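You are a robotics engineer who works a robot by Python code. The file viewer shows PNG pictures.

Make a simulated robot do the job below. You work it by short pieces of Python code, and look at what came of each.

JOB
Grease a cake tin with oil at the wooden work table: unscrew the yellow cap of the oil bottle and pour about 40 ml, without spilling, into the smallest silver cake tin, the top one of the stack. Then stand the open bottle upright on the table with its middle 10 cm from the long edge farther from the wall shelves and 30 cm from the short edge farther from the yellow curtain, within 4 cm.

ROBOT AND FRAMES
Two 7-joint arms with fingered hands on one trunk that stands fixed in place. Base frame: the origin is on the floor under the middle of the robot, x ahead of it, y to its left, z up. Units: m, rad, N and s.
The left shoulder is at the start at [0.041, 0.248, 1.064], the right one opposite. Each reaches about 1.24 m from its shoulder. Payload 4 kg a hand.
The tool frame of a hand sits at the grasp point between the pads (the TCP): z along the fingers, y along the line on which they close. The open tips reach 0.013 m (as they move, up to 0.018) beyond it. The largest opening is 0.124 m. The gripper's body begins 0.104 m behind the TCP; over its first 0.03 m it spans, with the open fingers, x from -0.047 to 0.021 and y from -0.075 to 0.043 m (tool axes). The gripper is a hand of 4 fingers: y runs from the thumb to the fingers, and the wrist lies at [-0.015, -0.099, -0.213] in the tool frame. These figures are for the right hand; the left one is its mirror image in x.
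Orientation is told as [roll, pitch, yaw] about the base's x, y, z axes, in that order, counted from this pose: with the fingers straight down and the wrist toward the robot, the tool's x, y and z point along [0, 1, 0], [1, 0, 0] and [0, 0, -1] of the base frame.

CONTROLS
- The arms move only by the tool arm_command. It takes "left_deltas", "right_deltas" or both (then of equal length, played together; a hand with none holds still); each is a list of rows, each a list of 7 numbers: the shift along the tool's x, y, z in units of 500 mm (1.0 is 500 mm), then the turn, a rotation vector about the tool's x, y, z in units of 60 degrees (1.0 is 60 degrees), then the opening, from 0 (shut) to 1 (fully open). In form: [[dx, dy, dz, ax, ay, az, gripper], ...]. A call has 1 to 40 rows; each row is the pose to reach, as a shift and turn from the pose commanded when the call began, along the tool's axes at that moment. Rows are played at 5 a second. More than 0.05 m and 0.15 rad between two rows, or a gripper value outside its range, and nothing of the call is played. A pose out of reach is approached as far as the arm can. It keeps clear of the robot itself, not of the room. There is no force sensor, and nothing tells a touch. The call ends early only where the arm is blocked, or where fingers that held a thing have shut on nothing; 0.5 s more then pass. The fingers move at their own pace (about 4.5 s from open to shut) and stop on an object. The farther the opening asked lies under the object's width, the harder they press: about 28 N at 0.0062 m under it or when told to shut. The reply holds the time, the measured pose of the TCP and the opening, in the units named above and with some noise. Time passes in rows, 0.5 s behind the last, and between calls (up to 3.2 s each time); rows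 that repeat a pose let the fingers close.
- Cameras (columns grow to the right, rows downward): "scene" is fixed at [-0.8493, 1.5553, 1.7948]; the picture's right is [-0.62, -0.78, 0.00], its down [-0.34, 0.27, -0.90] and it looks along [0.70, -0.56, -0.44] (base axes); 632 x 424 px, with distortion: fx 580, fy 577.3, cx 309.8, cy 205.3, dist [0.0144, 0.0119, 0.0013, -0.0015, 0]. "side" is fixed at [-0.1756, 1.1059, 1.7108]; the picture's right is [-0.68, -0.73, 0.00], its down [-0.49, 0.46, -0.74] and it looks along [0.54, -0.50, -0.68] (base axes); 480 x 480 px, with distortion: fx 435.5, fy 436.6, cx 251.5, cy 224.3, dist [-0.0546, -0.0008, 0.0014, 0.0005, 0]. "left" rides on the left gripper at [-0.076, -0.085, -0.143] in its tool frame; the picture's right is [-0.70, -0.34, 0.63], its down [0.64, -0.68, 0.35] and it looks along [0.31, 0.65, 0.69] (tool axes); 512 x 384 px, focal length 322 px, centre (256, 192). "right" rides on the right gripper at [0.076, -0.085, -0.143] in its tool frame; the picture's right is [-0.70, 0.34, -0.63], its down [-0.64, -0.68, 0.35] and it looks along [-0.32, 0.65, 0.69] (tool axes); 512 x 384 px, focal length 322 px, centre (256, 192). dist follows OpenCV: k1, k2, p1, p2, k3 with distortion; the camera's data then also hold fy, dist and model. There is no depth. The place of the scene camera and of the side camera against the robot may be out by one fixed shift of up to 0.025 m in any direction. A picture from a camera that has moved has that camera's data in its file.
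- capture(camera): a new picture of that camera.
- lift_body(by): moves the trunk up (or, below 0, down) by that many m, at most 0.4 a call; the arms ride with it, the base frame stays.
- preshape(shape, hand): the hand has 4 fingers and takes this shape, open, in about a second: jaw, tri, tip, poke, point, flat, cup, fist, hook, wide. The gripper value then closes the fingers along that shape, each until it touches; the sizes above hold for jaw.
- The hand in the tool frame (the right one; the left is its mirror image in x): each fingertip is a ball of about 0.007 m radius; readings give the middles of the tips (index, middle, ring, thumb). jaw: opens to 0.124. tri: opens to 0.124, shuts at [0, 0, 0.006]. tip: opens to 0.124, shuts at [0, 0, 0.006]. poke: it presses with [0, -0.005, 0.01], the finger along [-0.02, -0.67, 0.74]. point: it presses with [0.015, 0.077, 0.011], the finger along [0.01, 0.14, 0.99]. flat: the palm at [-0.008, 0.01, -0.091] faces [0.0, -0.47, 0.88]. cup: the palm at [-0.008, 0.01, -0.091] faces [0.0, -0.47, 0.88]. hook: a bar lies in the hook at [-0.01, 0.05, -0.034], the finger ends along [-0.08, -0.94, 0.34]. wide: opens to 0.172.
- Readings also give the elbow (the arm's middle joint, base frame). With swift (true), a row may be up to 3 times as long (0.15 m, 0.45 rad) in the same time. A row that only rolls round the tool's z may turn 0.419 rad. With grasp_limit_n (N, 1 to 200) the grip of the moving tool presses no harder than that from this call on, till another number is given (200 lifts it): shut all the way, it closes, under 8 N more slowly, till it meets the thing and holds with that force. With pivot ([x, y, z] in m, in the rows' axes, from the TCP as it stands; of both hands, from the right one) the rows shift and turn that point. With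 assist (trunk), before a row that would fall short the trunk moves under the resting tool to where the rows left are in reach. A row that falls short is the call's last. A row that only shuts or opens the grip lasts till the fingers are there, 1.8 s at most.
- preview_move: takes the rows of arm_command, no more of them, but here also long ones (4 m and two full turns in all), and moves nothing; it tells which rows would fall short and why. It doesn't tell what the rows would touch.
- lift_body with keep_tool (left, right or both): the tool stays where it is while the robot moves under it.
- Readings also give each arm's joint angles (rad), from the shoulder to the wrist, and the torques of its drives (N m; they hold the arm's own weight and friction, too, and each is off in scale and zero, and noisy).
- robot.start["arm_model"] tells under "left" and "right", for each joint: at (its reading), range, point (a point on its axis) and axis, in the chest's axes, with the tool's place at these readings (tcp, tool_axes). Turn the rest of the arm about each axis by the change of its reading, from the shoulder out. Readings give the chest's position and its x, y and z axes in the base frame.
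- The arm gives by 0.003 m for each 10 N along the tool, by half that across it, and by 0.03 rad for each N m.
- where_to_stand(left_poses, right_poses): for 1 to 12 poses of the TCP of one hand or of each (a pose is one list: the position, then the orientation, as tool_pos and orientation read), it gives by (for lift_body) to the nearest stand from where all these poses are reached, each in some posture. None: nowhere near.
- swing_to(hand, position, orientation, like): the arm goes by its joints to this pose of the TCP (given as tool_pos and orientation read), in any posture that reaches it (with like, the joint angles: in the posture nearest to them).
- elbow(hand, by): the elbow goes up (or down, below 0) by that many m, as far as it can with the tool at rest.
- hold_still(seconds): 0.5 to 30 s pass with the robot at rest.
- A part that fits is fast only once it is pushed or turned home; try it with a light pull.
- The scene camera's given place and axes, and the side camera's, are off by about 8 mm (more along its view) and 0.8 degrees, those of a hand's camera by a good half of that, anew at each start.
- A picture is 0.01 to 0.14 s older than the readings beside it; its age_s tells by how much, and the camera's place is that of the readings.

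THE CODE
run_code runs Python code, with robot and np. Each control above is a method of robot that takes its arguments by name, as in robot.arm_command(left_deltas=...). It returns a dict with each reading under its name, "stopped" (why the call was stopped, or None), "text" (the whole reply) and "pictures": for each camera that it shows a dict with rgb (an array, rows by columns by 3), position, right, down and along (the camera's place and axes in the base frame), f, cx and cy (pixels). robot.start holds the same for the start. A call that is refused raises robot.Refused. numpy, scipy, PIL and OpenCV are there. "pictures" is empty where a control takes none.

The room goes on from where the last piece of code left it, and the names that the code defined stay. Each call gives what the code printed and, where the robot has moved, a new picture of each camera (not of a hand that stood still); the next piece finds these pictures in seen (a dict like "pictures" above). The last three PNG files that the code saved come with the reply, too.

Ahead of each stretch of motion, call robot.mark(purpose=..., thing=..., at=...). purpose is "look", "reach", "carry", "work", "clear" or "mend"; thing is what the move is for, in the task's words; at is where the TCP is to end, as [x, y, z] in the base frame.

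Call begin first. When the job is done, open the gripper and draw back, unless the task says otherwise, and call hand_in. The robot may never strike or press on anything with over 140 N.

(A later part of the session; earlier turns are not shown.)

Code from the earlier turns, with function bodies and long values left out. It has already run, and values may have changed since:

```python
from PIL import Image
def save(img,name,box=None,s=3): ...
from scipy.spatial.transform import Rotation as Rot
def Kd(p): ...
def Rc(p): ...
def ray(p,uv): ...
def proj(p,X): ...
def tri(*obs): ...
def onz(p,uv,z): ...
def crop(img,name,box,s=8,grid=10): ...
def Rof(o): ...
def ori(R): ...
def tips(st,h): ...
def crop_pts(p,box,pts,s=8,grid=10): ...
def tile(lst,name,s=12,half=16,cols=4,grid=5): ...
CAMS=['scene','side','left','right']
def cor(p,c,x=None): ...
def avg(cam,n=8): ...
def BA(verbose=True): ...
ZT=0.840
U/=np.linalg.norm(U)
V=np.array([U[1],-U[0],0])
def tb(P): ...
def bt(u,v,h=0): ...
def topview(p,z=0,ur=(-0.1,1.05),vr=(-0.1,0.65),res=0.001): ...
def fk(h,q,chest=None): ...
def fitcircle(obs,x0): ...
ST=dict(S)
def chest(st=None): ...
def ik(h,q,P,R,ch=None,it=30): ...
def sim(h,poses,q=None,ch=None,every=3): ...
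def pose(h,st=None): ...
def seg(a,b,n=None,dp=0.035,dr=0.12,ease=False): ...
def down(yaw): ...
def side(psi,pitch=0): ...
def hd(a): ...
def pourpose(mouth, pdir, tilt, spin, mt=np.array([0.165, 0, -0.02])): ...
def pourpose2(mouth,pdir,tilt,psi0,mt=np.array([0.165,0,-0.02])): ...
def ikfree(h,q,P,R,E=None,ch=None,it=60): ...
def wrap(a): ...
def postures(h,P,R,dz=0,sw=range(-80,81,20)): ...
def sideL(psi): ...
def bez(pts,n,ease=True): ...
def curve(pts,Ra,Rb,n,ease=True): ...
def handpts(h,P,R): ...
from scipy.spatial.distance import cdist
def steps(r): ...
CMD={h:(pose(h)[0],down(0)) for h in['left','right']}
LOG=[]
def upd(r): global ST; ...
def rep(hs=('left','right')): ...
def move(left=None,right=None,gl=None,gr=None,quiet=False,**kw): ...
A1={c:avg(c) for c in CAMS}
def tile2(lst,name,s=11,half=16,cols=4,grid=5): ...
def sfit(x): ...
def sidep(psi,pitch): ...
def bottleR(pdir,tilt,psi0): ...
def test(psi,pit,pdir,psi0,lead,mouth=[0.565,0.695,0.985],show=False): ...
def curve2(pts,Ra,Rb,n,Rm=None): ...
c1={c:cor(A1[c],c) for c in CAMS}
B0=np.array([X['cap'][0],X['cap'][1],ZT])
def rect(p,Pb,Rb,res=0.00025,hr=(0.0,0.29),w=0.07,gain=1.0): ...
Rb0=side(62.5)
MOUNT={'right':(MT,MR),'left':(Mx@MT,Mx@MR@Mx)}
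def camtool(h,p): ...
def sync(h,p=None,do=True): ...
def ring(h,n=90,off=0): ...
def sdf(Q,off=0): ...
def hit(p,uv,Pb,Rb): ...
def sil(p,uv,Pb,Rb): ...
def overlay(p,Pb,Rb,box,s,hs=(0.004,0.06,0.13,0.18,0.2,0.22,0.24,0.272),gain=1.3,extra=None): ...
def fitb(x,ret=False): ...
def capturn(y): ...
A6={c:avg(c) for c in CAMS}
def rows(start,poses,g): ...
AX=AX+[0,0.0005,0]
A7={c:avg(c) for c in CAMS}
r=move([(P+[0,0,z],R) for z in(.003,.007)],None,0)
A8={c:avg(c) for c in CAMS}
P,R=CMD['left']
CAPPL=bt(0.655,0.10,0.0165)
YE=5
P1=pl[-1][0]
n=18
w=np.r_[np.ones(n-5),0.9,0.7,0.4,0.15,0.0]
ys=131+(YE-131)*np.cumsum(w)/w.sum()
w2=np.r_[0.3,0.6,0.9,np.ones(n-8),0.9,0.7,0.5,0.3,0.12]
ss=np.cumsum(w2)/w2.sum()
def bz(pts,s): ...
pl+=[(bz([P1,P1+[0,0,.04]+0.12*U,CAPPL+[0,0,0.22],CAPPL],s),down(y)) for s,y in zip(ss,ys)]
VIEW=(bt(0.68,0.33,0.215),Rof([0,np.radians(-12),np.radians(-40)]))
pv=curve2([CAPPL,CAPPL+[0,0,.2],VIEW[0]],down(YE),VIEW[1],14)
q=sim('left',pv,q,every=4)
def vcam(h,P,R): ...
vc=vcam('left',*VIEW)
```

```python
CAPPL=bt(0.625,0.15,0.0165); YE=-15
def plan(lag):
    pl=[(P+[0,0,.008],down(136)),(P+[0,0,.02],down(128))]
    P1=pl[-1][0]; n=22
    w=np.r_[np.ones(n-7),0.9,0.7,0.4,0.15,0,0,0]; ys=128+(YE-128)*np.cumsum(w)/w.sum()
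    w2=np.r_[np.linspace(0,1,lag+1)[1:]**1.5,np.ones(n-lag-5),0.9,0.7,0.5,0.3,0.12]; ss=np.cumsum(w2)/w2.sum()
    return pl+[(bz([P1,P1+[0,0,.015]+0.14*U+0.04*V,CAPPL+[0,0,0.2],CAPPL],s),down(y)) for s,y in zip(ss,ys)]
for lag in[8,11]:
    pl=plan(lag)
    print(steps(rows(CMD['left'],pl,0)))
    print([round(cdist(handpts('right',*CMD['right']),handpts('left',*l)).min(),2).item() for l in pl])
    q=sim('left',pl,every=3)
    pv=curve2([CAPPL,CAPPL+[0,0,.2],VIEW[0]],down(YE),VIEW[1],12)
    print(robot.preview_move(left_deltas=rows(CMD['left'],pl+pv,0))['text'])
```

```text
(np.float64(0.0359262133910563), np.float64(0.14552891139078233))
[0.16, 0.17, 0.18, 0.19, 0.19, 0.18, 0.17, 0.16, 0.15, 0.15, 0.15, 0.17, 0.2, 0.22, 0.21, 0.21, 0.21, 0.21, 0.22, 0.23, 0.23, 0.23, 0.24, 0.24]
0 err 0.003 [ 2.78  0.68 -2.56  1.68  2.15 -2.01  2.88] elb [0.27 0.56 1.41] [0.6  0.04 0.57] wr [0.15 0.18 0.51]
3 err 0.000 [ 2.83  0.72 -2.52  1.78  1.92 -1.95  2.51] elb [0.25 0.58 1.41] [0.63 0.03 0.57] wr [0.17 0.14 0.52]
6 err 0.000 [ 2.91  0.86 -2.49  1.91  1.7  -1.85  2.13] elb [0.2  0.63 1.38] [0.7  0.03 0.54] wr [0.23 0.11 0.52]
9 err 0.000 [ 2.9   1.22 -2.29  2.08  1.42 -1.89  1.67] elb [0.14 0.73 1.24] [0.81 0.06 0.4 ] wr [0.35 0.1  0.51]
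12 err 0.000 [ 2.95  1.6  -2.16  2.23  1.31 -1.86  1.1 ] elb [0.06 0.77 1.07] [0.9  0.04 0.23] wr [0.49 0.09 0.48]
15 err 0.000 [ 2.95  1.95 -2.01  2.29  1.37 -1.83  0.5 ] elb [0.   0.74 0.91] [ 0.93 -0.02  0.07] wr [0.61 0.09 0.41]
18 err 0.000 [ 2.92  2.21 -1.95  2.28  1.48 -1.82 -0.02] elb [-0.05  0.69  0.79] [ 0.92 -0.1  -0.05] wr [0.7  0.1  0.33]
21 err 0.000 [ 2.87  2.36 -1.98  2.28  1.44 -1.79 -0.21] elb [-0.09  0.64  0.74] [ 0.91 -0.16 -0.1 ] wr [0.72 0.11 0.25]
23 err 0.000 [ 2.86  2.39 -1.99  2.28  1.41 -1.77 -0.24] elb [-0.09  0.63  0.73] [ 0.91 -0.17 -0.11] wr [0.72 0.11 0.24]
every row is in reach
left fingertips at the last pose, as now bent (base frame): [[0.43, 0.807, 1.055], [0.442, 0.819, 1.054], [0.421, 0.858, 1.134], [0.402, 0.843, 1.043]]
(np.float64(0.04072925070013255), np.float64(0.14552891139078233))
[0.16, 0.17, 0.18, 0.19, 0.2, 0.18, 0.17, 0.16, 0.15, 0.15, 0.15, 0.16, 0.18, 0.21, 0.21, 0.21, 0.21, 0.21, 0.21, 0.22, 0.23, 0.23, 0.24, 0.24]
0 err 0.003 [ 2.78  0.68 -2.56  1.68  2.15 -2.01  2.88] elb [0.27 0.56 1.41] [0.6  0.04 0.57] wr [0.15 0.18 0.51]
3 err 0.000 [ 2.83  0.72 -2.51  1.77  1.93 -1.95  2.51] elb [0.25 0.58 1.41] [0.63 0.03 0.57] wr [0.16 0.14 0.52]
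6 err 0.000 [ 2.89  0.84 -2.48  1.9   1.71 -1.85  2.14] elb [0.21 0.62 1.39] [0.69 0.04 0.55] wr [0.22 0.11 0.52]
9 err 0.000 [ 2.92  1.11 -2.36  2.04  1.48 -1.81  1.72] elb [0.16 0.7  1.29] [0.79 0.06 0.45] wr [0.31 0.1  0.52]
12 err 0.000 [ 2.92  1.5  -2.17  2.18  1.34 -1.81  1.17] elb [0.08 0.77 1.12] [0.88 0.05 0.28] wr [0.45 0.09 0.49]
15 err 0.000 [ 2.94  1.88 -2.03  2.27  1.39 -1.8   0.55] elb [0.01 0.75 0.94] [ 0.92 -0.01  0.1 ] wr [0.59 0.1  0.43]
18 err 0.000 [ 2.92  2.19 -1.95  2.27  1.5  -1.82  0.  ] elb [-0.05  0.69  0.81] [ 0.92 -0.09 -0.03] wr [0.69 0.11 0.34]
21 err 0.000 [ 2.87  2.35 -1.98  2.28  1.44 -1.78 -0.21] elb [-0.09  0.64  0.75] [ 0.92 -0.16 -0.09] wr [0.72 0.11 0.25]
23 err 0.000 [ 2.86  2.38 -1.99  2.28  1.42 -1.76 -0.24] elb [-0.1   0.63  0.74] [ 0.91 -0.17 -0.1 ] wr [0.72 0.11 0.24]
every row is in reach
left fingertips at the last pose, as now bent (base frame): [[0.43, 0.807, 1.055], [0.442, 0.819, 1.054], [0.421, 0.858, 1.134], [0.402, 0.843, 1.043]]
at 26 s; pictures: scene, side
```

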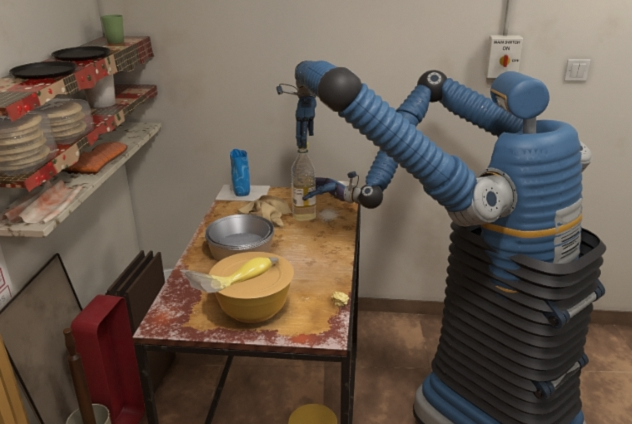

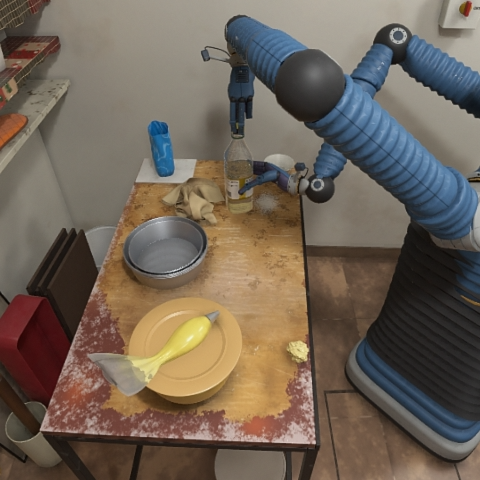

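```python
c8={c:cor(A8[c],c) for c in CAMS}
for a_,b_ in[((182,270.5),(88,355.5)),((208,293),(130,396)),((278,260),(219.5,311.5)),((258,258),(198,318))]: print(tb(tri((c8['scene'],a_),(c8['side'],b_))[0]).round(3))
CAPPL=bt(0.68,0.485,0.0165); YE=-95
pl=[(P+[0,0,.008],down(136)),(P+[0,0,.02],down(128))]
P1=pl[-1][0]; n=33
w=np.r_[np.ones(n-8),0.9,0.7,0.4,0.15,0,0,0,0]; ys=128+(YE-128)*np.cumsum(w)/w.sum()
w2=np.r_[np.linspace(0,1,9)[1:],np.ones(n-8-4),0.9,0.7,0.4,0.15]; ss=np.cumsum(w2)/w2.sum()
pl+=[(bz([P1,P1+[0,0,.02]+0.08*U+0.16*V,CAPPL+[0,0,0.28],CAPPL],s),down(y)) for s,y in zip(ss,ys)]
print(steps(rows(CMD['left'],pl,0)))
print([tb(p[0]).round(2).tolist() for p in pl[::3]])
q=sim('left',pl,every=3)
VIEW=(bt(0.65,0.46,0.20),down(-85))
pv=curve2([CAPPL,CAPPL+[0,0,.12],VIEW[0]],down(YE),VIEW[1],5)
q=sim('left',pv,q,every=4)
print(robot.preview_move(left_deltas=rows(CMD['left'],pl+pv,0))['text'])
vc=vcam('left',*VIEW); print(tb(vc['position']),proj(vc,[[0.565,0.695,0.98],[0.58,0.72,0.85],bt(.51,.2,.12),bt(.52,.07,.1),bt(.5,.46,.07)]))
```

```text
[0.88  0.43  0.159]
[0.944 0.343 0.138]
[0.737 0.203 0.113]
[0.776 0.246 0.142]
(np.float64(0.026317654965759437), np.float64(0.1433548520054287))
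[[0.25, 0.19, 0.29], [0.26, 0.2, 0.3], [0.27, 0.22, 0.31], [0.31, 0.27, 0.31], [0.36, 0.31, 0.31], [0.43, 0.36, 0.29], [0.49, 0.39, 0.28], [0.55, 0.43, 0.25], [0.61, 0.45, 0.2], [0.65, 0.47, 0.15], [0.67, 0.48, 0.08], [0.68, 0.48, 0.02]]
0 err 0.003 [ 2.78  0.68 -2.56  1.68  2.15 -2.01  2.88] elb [0.27 0.56 1.41] [0.6  0.04 0.57] wr [0.15 0.18 0.51]
3 err 0.000 [ 2.82  0.72 -2.52  1.76  1.92 -1.95  2.5 ] elb [0.25 0.58 1.41] [0.63 0.03 0.57] wr [0.16 0.15 0.52]
6 err 0.000 [ 2.87  0.83 -2.49  1.84  1.69 -1.83  2.1 ] elb [0.22 0.62 1.39] [0.68 0.04 0.55] wr [0.21 0.14 0.53]
9 err 0.000 [ 2.93  1.   -2.5   1.88  1.5  -1.67  1.65] elb [0.17 0.67 1.33] [0.75 0.05 0.49] wr [0.29 0.16 0.53]
12 err 0.000 [ 2.93  1.25 -2.38  1.87  1.39 -1.55  1.11] elb [0.13 0.73 1.23] [0.82 0.06 0.39] wr [0.39 0.21 0.53]
15 err 0.000 [ 2.94  1.43 -2.32  1.78  1.48 -1.44  0.52] elb [0.1  0.76 1.15] [0.87 0.06 0.31] wr [0.49 0.27 0.51]
18 err 0.000 [ 2.94  1.52 -2.29  1.62  1.71 -1.42 -0.1 ] elb [0.08 0.77 1.11] [0.88 0.05 0.27] wr [0.58 0.34 0.5 ]
21 err 0.000 [ 2.9   1.53 -2.31  1.4   1.97 -1.53 -0.69] elb [0.08 0.77 1.1 ] [0.88 0.05 0.26] wr [0.65 0.42 0.47]
24 err 0.000 [ 2.8   1.47 -2.36  1.17  2.19 -1.71 -1.26] elb [0.1  0.76 1.12] [0.87 0.06 0.28] wr [0.7  0.49 0.42]
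27 err 0.000 [ 2.63  1.37 -2.43  0.96  2.31 -1.9  -1.81] elb [0.14 0.75 1.15] [0.83 0.08 0.31] wr [0.72 0.55 0.37]
30 err 0.000 [ 2.47  1.34 -2.46  0.87  2.33 -1.92 -2.11] elb [0.16 0.75 1.14] [0.82 0.09 0.3 ] wr [0.73 0.57 0.3 ]
33 err 0.000 [ 2.38  1.35 -2.48  0.87  2.36 -1.85 -2.17] elb [0.16 0.75 1.12] [0.81 0.1  0.28] wr [0.74 0.57 0.24]
34 err 0.000 [ 2.38  1.35 -2.48  0.87  2.37 -1.84 -2.18] elb [0.17 0.75 1.12] [0.81 0.1  0.28] wr [0.74 0.57 0.24]
0 err 0.000 [ 2.42  1.36 -2.48  0.87  2.35 -1.87 -2.13] elb [0.16 0.75 1.13] [0.82 0.09 0.29] wr [0.74 0.57 0.26]
4 err 0.000 [ 2.71  1.36 -2.41  0.97  2.29 -1.97 -1.75] elb [0.14 0.75 1.16] [0.84 0.08 0.32] wr [0.72 0.53 0.42]
every row is in reach
left fingertips at the last pose, as now bent (base frame): [[0.528, 0.879, 1.037], [0.545, 0.879, 1.036], [0.559, 0.904, 1.122], [0.533, 0.926, 1.034]]
[0.75783914 0.45803795 0.34504624] [[237.3450073  129.21006074]
 [299.24571556 195.35208825]
 [300.1312283   30.58798017]
 [345.92599525 -47.1868639 ]
 [249.11534187 253.26969788]]
at 26 s; pictures: scene, side
```

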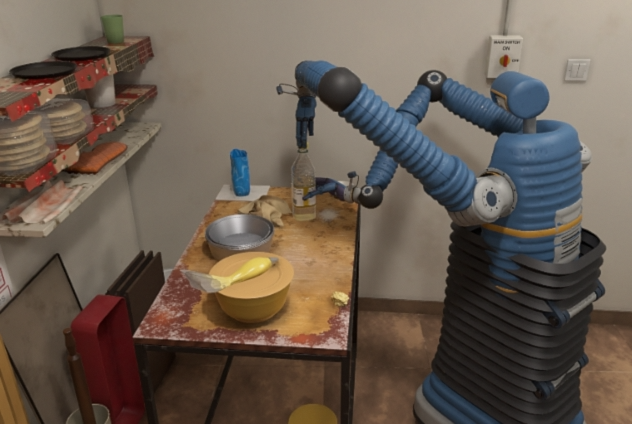

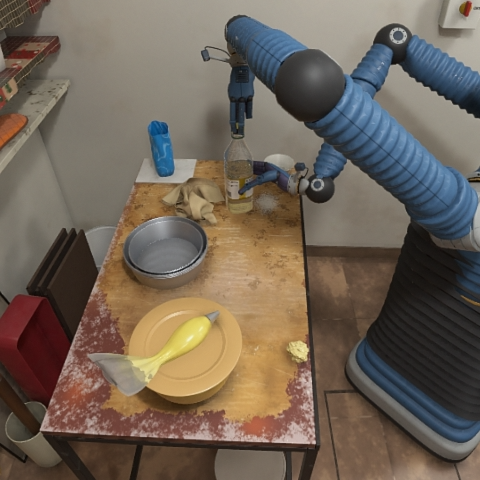

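```python
YE=-85
pl=[(P+[0,0,.008],down(136)),(P+[0,0,.02],down(128))]
P1=pl[-1][0]; n=31
w=np.r_[np.ones(n-7),0.9,0.7,0.4,0.15,0,0,0]; ys=128+(YE-128)*np.cumsum(w)/w.sum()
w2=np.r_[np.linspace(0,1,9)[1:],np.ones(n-8-4),0.9,0.7,0.4,0.15]; ss=np.cumsum(w2)/w2.sum()
pl+=[(bz([P1,P1+[0,0,.02]+0.08*U+0.16*V,CAPPL+[0,0,0.28],CAPPL],s),down(y)) for s,y in zip(ss,ys)]
print(steps(rows(CMD['left'],pl,0)),tb(pl[28][0]))
robot.mark(purpose='carry',thing='yellow cap',at=[float(x) for x in CAPPL])
r=move(pl[:29],None,0)
print(r['left_fingertips'])
A9={c:avg(c) for c in CAMS}; S9=dict(ST); c9={c:cor(A9[c],c) for c in CAMS}
sync('right',A9['right'],False); sync('left',A9['left'],False)
crop(np.clip(A9['left']['rgb']*1.4,0,255),'a.png',(0,0,512,384),3,20)
```

```text
(np.float64(0.02813435055521584), np.float64(0.14216257387181436)) [0.67302632 0.48221167 0.08170054]
t 32.2 stopped None chest [0.0044, 0.0079, 1.0708]
left [0.5334 0.9281 0.9227] dP [-2.7  1.9  1. ] dR [0.58 0.01 0.13] w 0.0317 q [2.211, 1.454, -1.976, 0.972, 2.18, -1.873, -1.831] elb [0.846 0.08  0.258] tq [16.84, -22.46, 14.28, 0.45, 0.34, 0.26, -0.01]
right [0.6201 0.428  0.9422] dP [-1.2 -2.   1.5] dR [-0.07  0.2   0.06] w 0.0911 q [2.161, -0.251, -2.122, 1.841, -2.862, 1.395, 0.604] elb [-0.014 -0.265  0.422] tq [34.12, 9.58, 11.9, -7.3, 0.29, 0.4, -0.19]
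[[-0.0103, 0.0172, 0.0063], [0.0085, 0.0183, 0.0061], [0.0238, -0.0058, -0.0799], [-0.0003, -0.03, 0.0077]]
right true-cmd [-1.5  0.2  1.2] [-0.18  0.23  0.19]
left true-cmd [-2.   2.1  0.6] [ 0.58 -0.05  0.09]
at 32 s; pictures: scene, left, side, a.png
```

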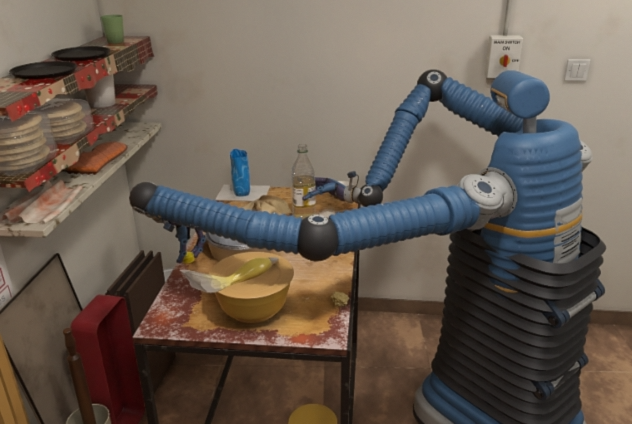

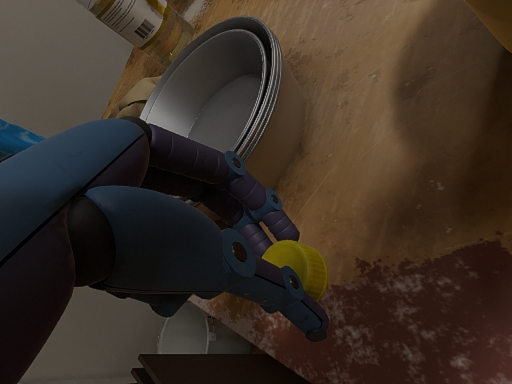

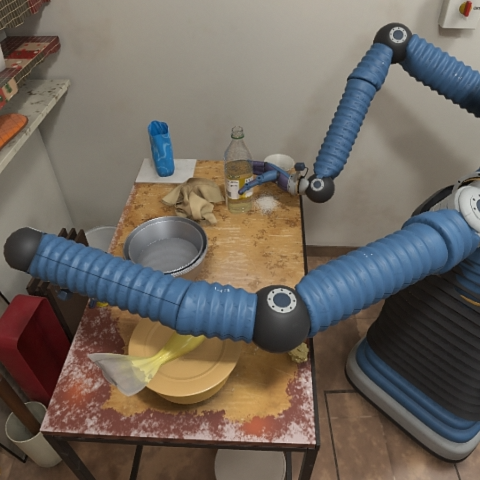

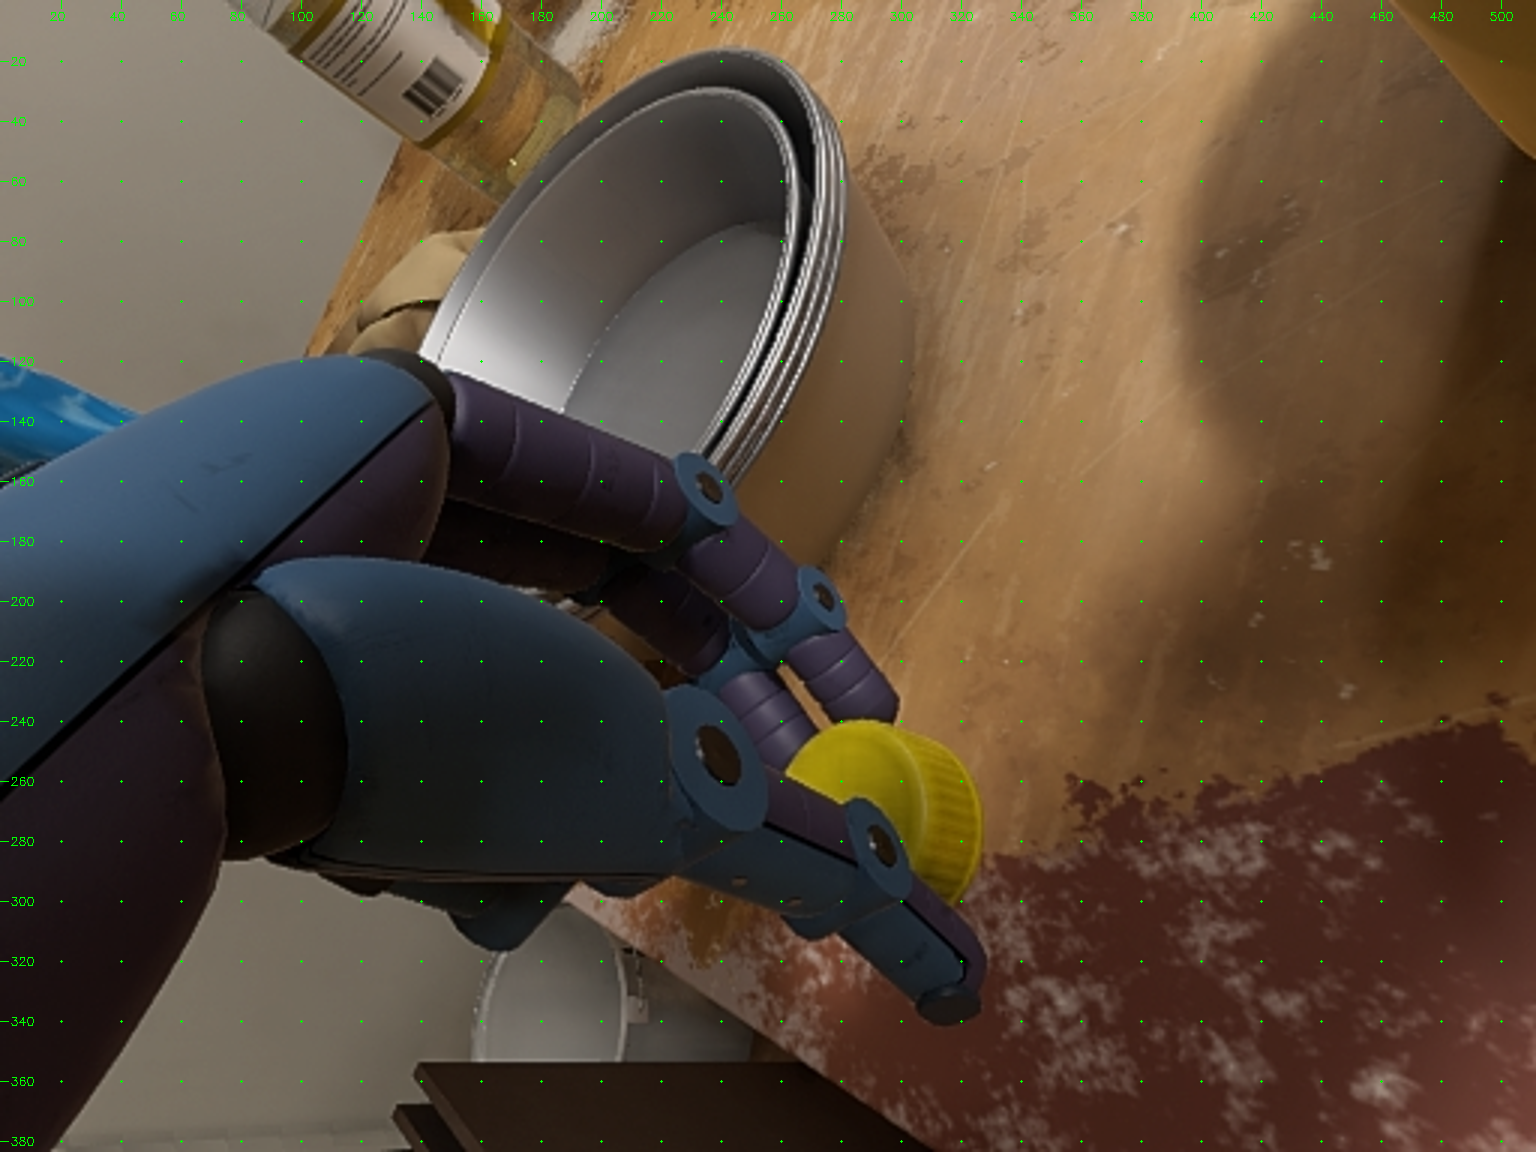

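```python
print([tb(onz(c9['left'],uv,ZT)).round(4) for uv in[(200,301),(255,337),(305,379)]])
sync('left',A9['left'])
CAPPL=bt(0.678,0.483,0.0155)
pd=[(CMD['left'][0]+(CAPPL-CMD['left'][0])*s,down(YE)) for s in(0.2,0.55,0.83,0.96,1)]
sim('left',pd,every=4)
robot.mark(purpose='carry',thing='yellow cap',at=[float(x) for x in CAPPL])
r=move(pd,None,0)
print(r['left_fingertips'],r['right_fingertips'])
A10={c:avg(c) for c in CAMS}; S10=dict(ST); c10={c:cor(A10[c],c) for c in CAMS}
sync('left',A10['left'],False)
crop(np.clip(A10['left']['rgb']*1.6,0,255),'a.png',(200,170,400,370),6,20)
d=np.dstack([A7['right']['rgb'].mean(2),A10['right']['rgb'].mean(2),A10['right']['rgb'].mean(2)])*1.4
crop(np.clip(d,0,255),'b.png',(0,0,420,384),3,20)
```

```text
[array([0.53  , 0.5467, 0.    ]), array([0.6096, 0.5472, 0.    ]), array([0.6636, 0.553 , 0.    ])]
left true-cmd [-2.   2.1  0.6] [ 0.58 -0.05  0.09]
0 err 0.000 [ 2.18  1.44 -1.99  0.93  2.2  -1.88 -1.89] elb [0.14 0.76 1.1 ] [0.84 0.08 0.26] wr [0.75 0.56 0.29]
4 err 0.000 [ 2.11  1.45 -2.03  0.94  2.24 -1.8  -1.94] elb [0.14 0.76 1.09] [0.84 0.08 0.25] wr [0.75 0.56 0.24]
t 33.6 stopped None chest [0.0052, 0.0071, 1.0682]
left [0.5342 0.9306 0.8562] dP [1.1 0.3 0.7] dR [-0.28 -0.08 -0.03] w 0.032 q [2.201, 1.445, -2.122, 0.956, 2.26, -1.791, -1.932] elb [0.84  0.083 0.25 ] tq [16.05, -21.64, 13.4, -1.22, 0.44, 0.13, 0.02]
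right [0.6198 0.4282 0.9419] dP [-1.5 -1.8  1.2] dR [-0.14  0.31  0.11] w 0.0915 q [2.166, -0.25, -2.117, 1.843, -2.857, 1.395, 0.6] elb [-0.012 -0.266  0.418] tq [35.05, 10.35, 13.55, -8.1, -0.4, 0.48, -0.3]
[[-0.0089, 0.0187, 0.0065], [0.0085, 0.0183, 0.0061], [0.0238, -0.0058, -0.0799], [-0.0003, -0.03, 0.0079]] [[0.0078, 0.0537, 0.0051], [-0.008, 0.0547, 0.0046], [-0.0255, 0.0539, -0.0004], [-0.0001, -0.0416, 0.0064]]
left true-cmd [ 2.4  1.1 -0. ] [-0.24 -0.03  0.09]
at 34 s; pictures: scene, left, side, a.png, b.png
```

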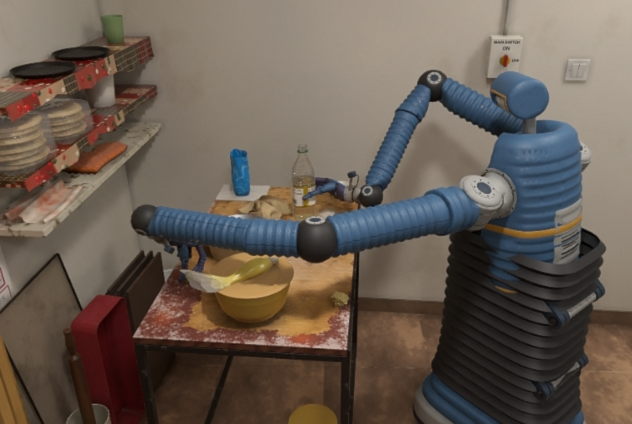

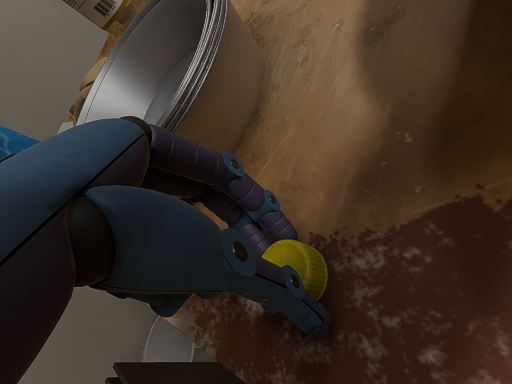

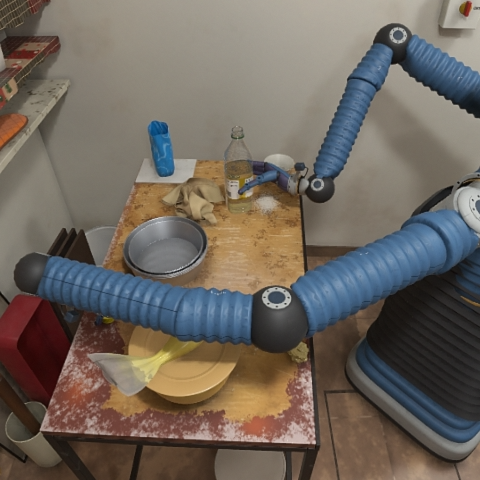

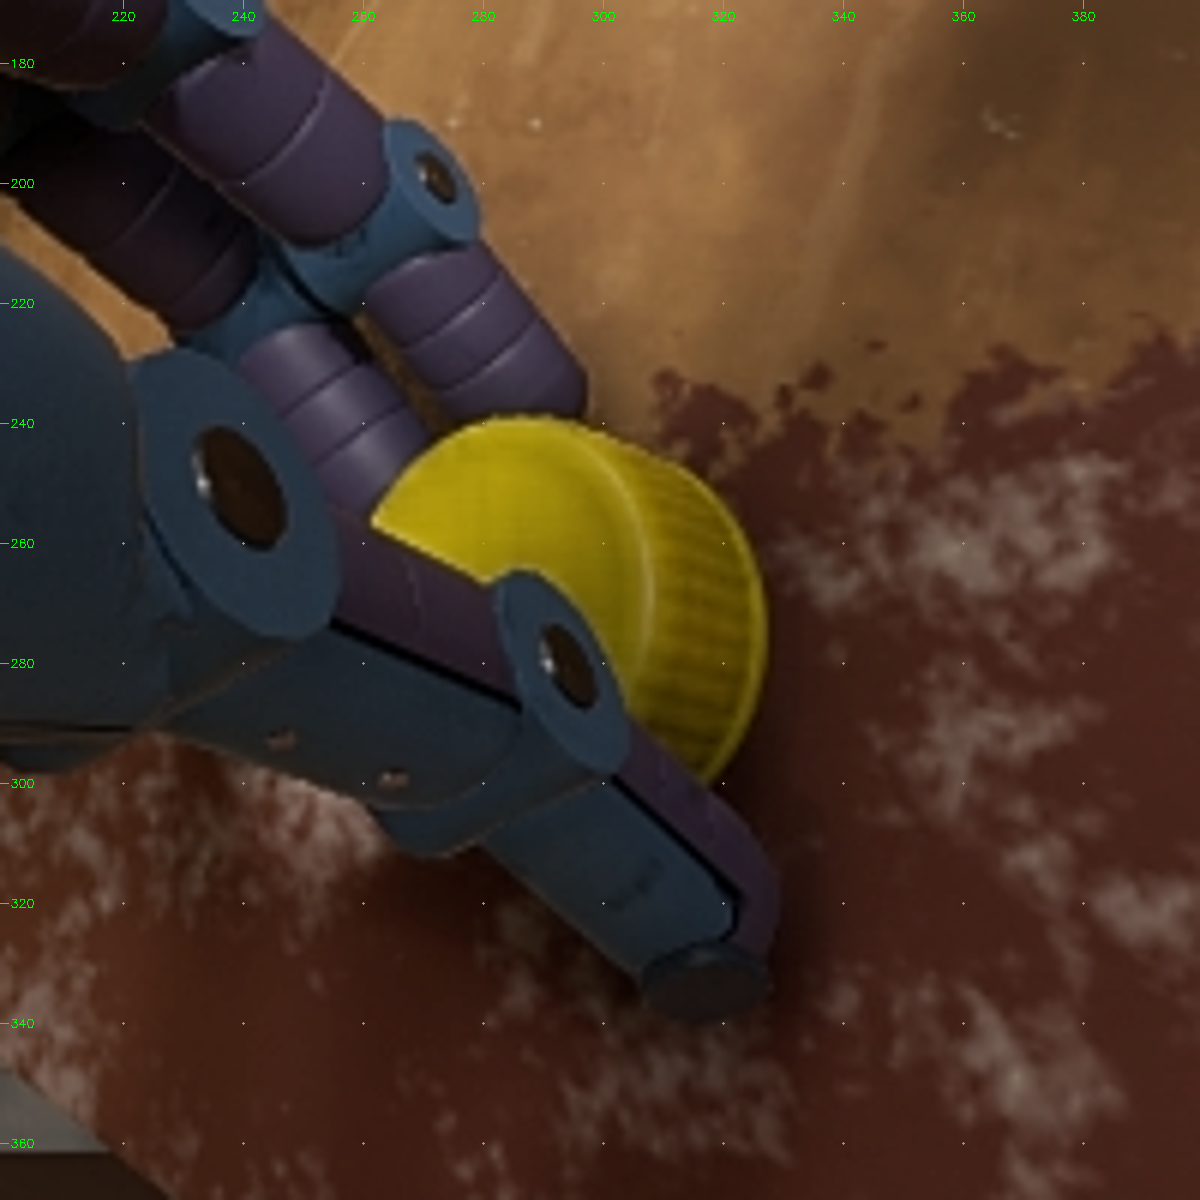

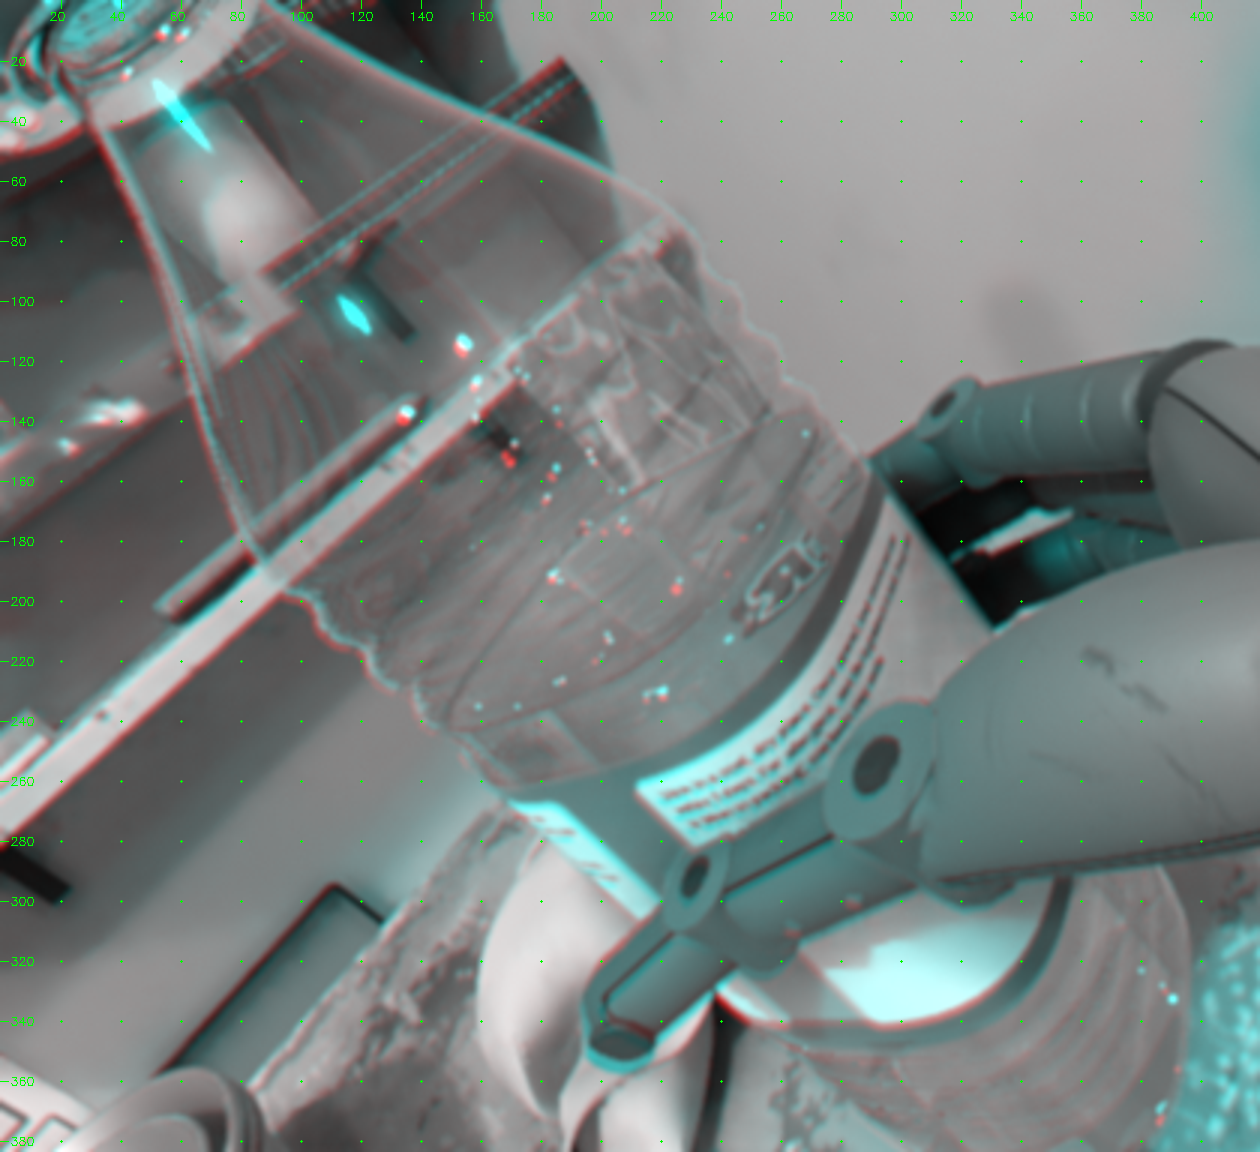

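```python
for a_,b_ in[((357.3,259.3),(310.5,233)),((406,228.7),(366,189.8))]: print(tri((c9['left'],a_),(c10['left'],b_)))
crop(np.clip(A10['right']['rgb']*1.5,0,255),'a.png',(0,0,300,280),5,10)
crop(np.clip(A10['right']['rgb']*1.5,0,255),'b.png',(130,130,410,384),5,10)
Image.fromarray(np.hstack([overlay(c1['side'],B0,Rb0,(215,120,265,220),9),overlay(c10['side'],B0,Rb0,(215,120,265,220),9),overlay(c10['scene'],B0,Rb0,(280,130,330,230),9)])).save('c.png')
print([(l['time_s'],l['right_gripper_width'],np.round(np.array(l['right_fingertips'])[:,1],4).tolist()) for l in LOG[3:]])
```

```text
(array([0.52044719, 0.91149864, 0.83636637]), [0.0003034859861139814, 0.0003034859861138542])
(array([0.47885612, 0.91119462, 0.84105257]), [0.00010413436971974323, 0.00010413436971976422])
[(12.0, 0.0872, [0.05, 0.0483, 0.0491, -0.0492]), (14.1, 0.0875, [0.05, 0.05, 0.0497, -0.048]), (16.5, 0.0876, [0.05, 0.05, 0.0497, -0.0484]), (18.7, 0.0895, [0.0524, 0.0518, 0.0512, -0.0447]), (25.0, 0.0904, [0.0537, 0.0531, 0.0526, -0.0438]), (25.9, 0.0902, [0.0537, 0.0531, 0.0524, -0.0432]), (32.2, 0.0911, [0.0537, 0.0543, 0.0539, -0.042]), (33.6, 0.0915, [0.0537, 0.0547, 0.0539, -0.0416])]
at 34 s; pictures: a.png, b.png, c.png
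```

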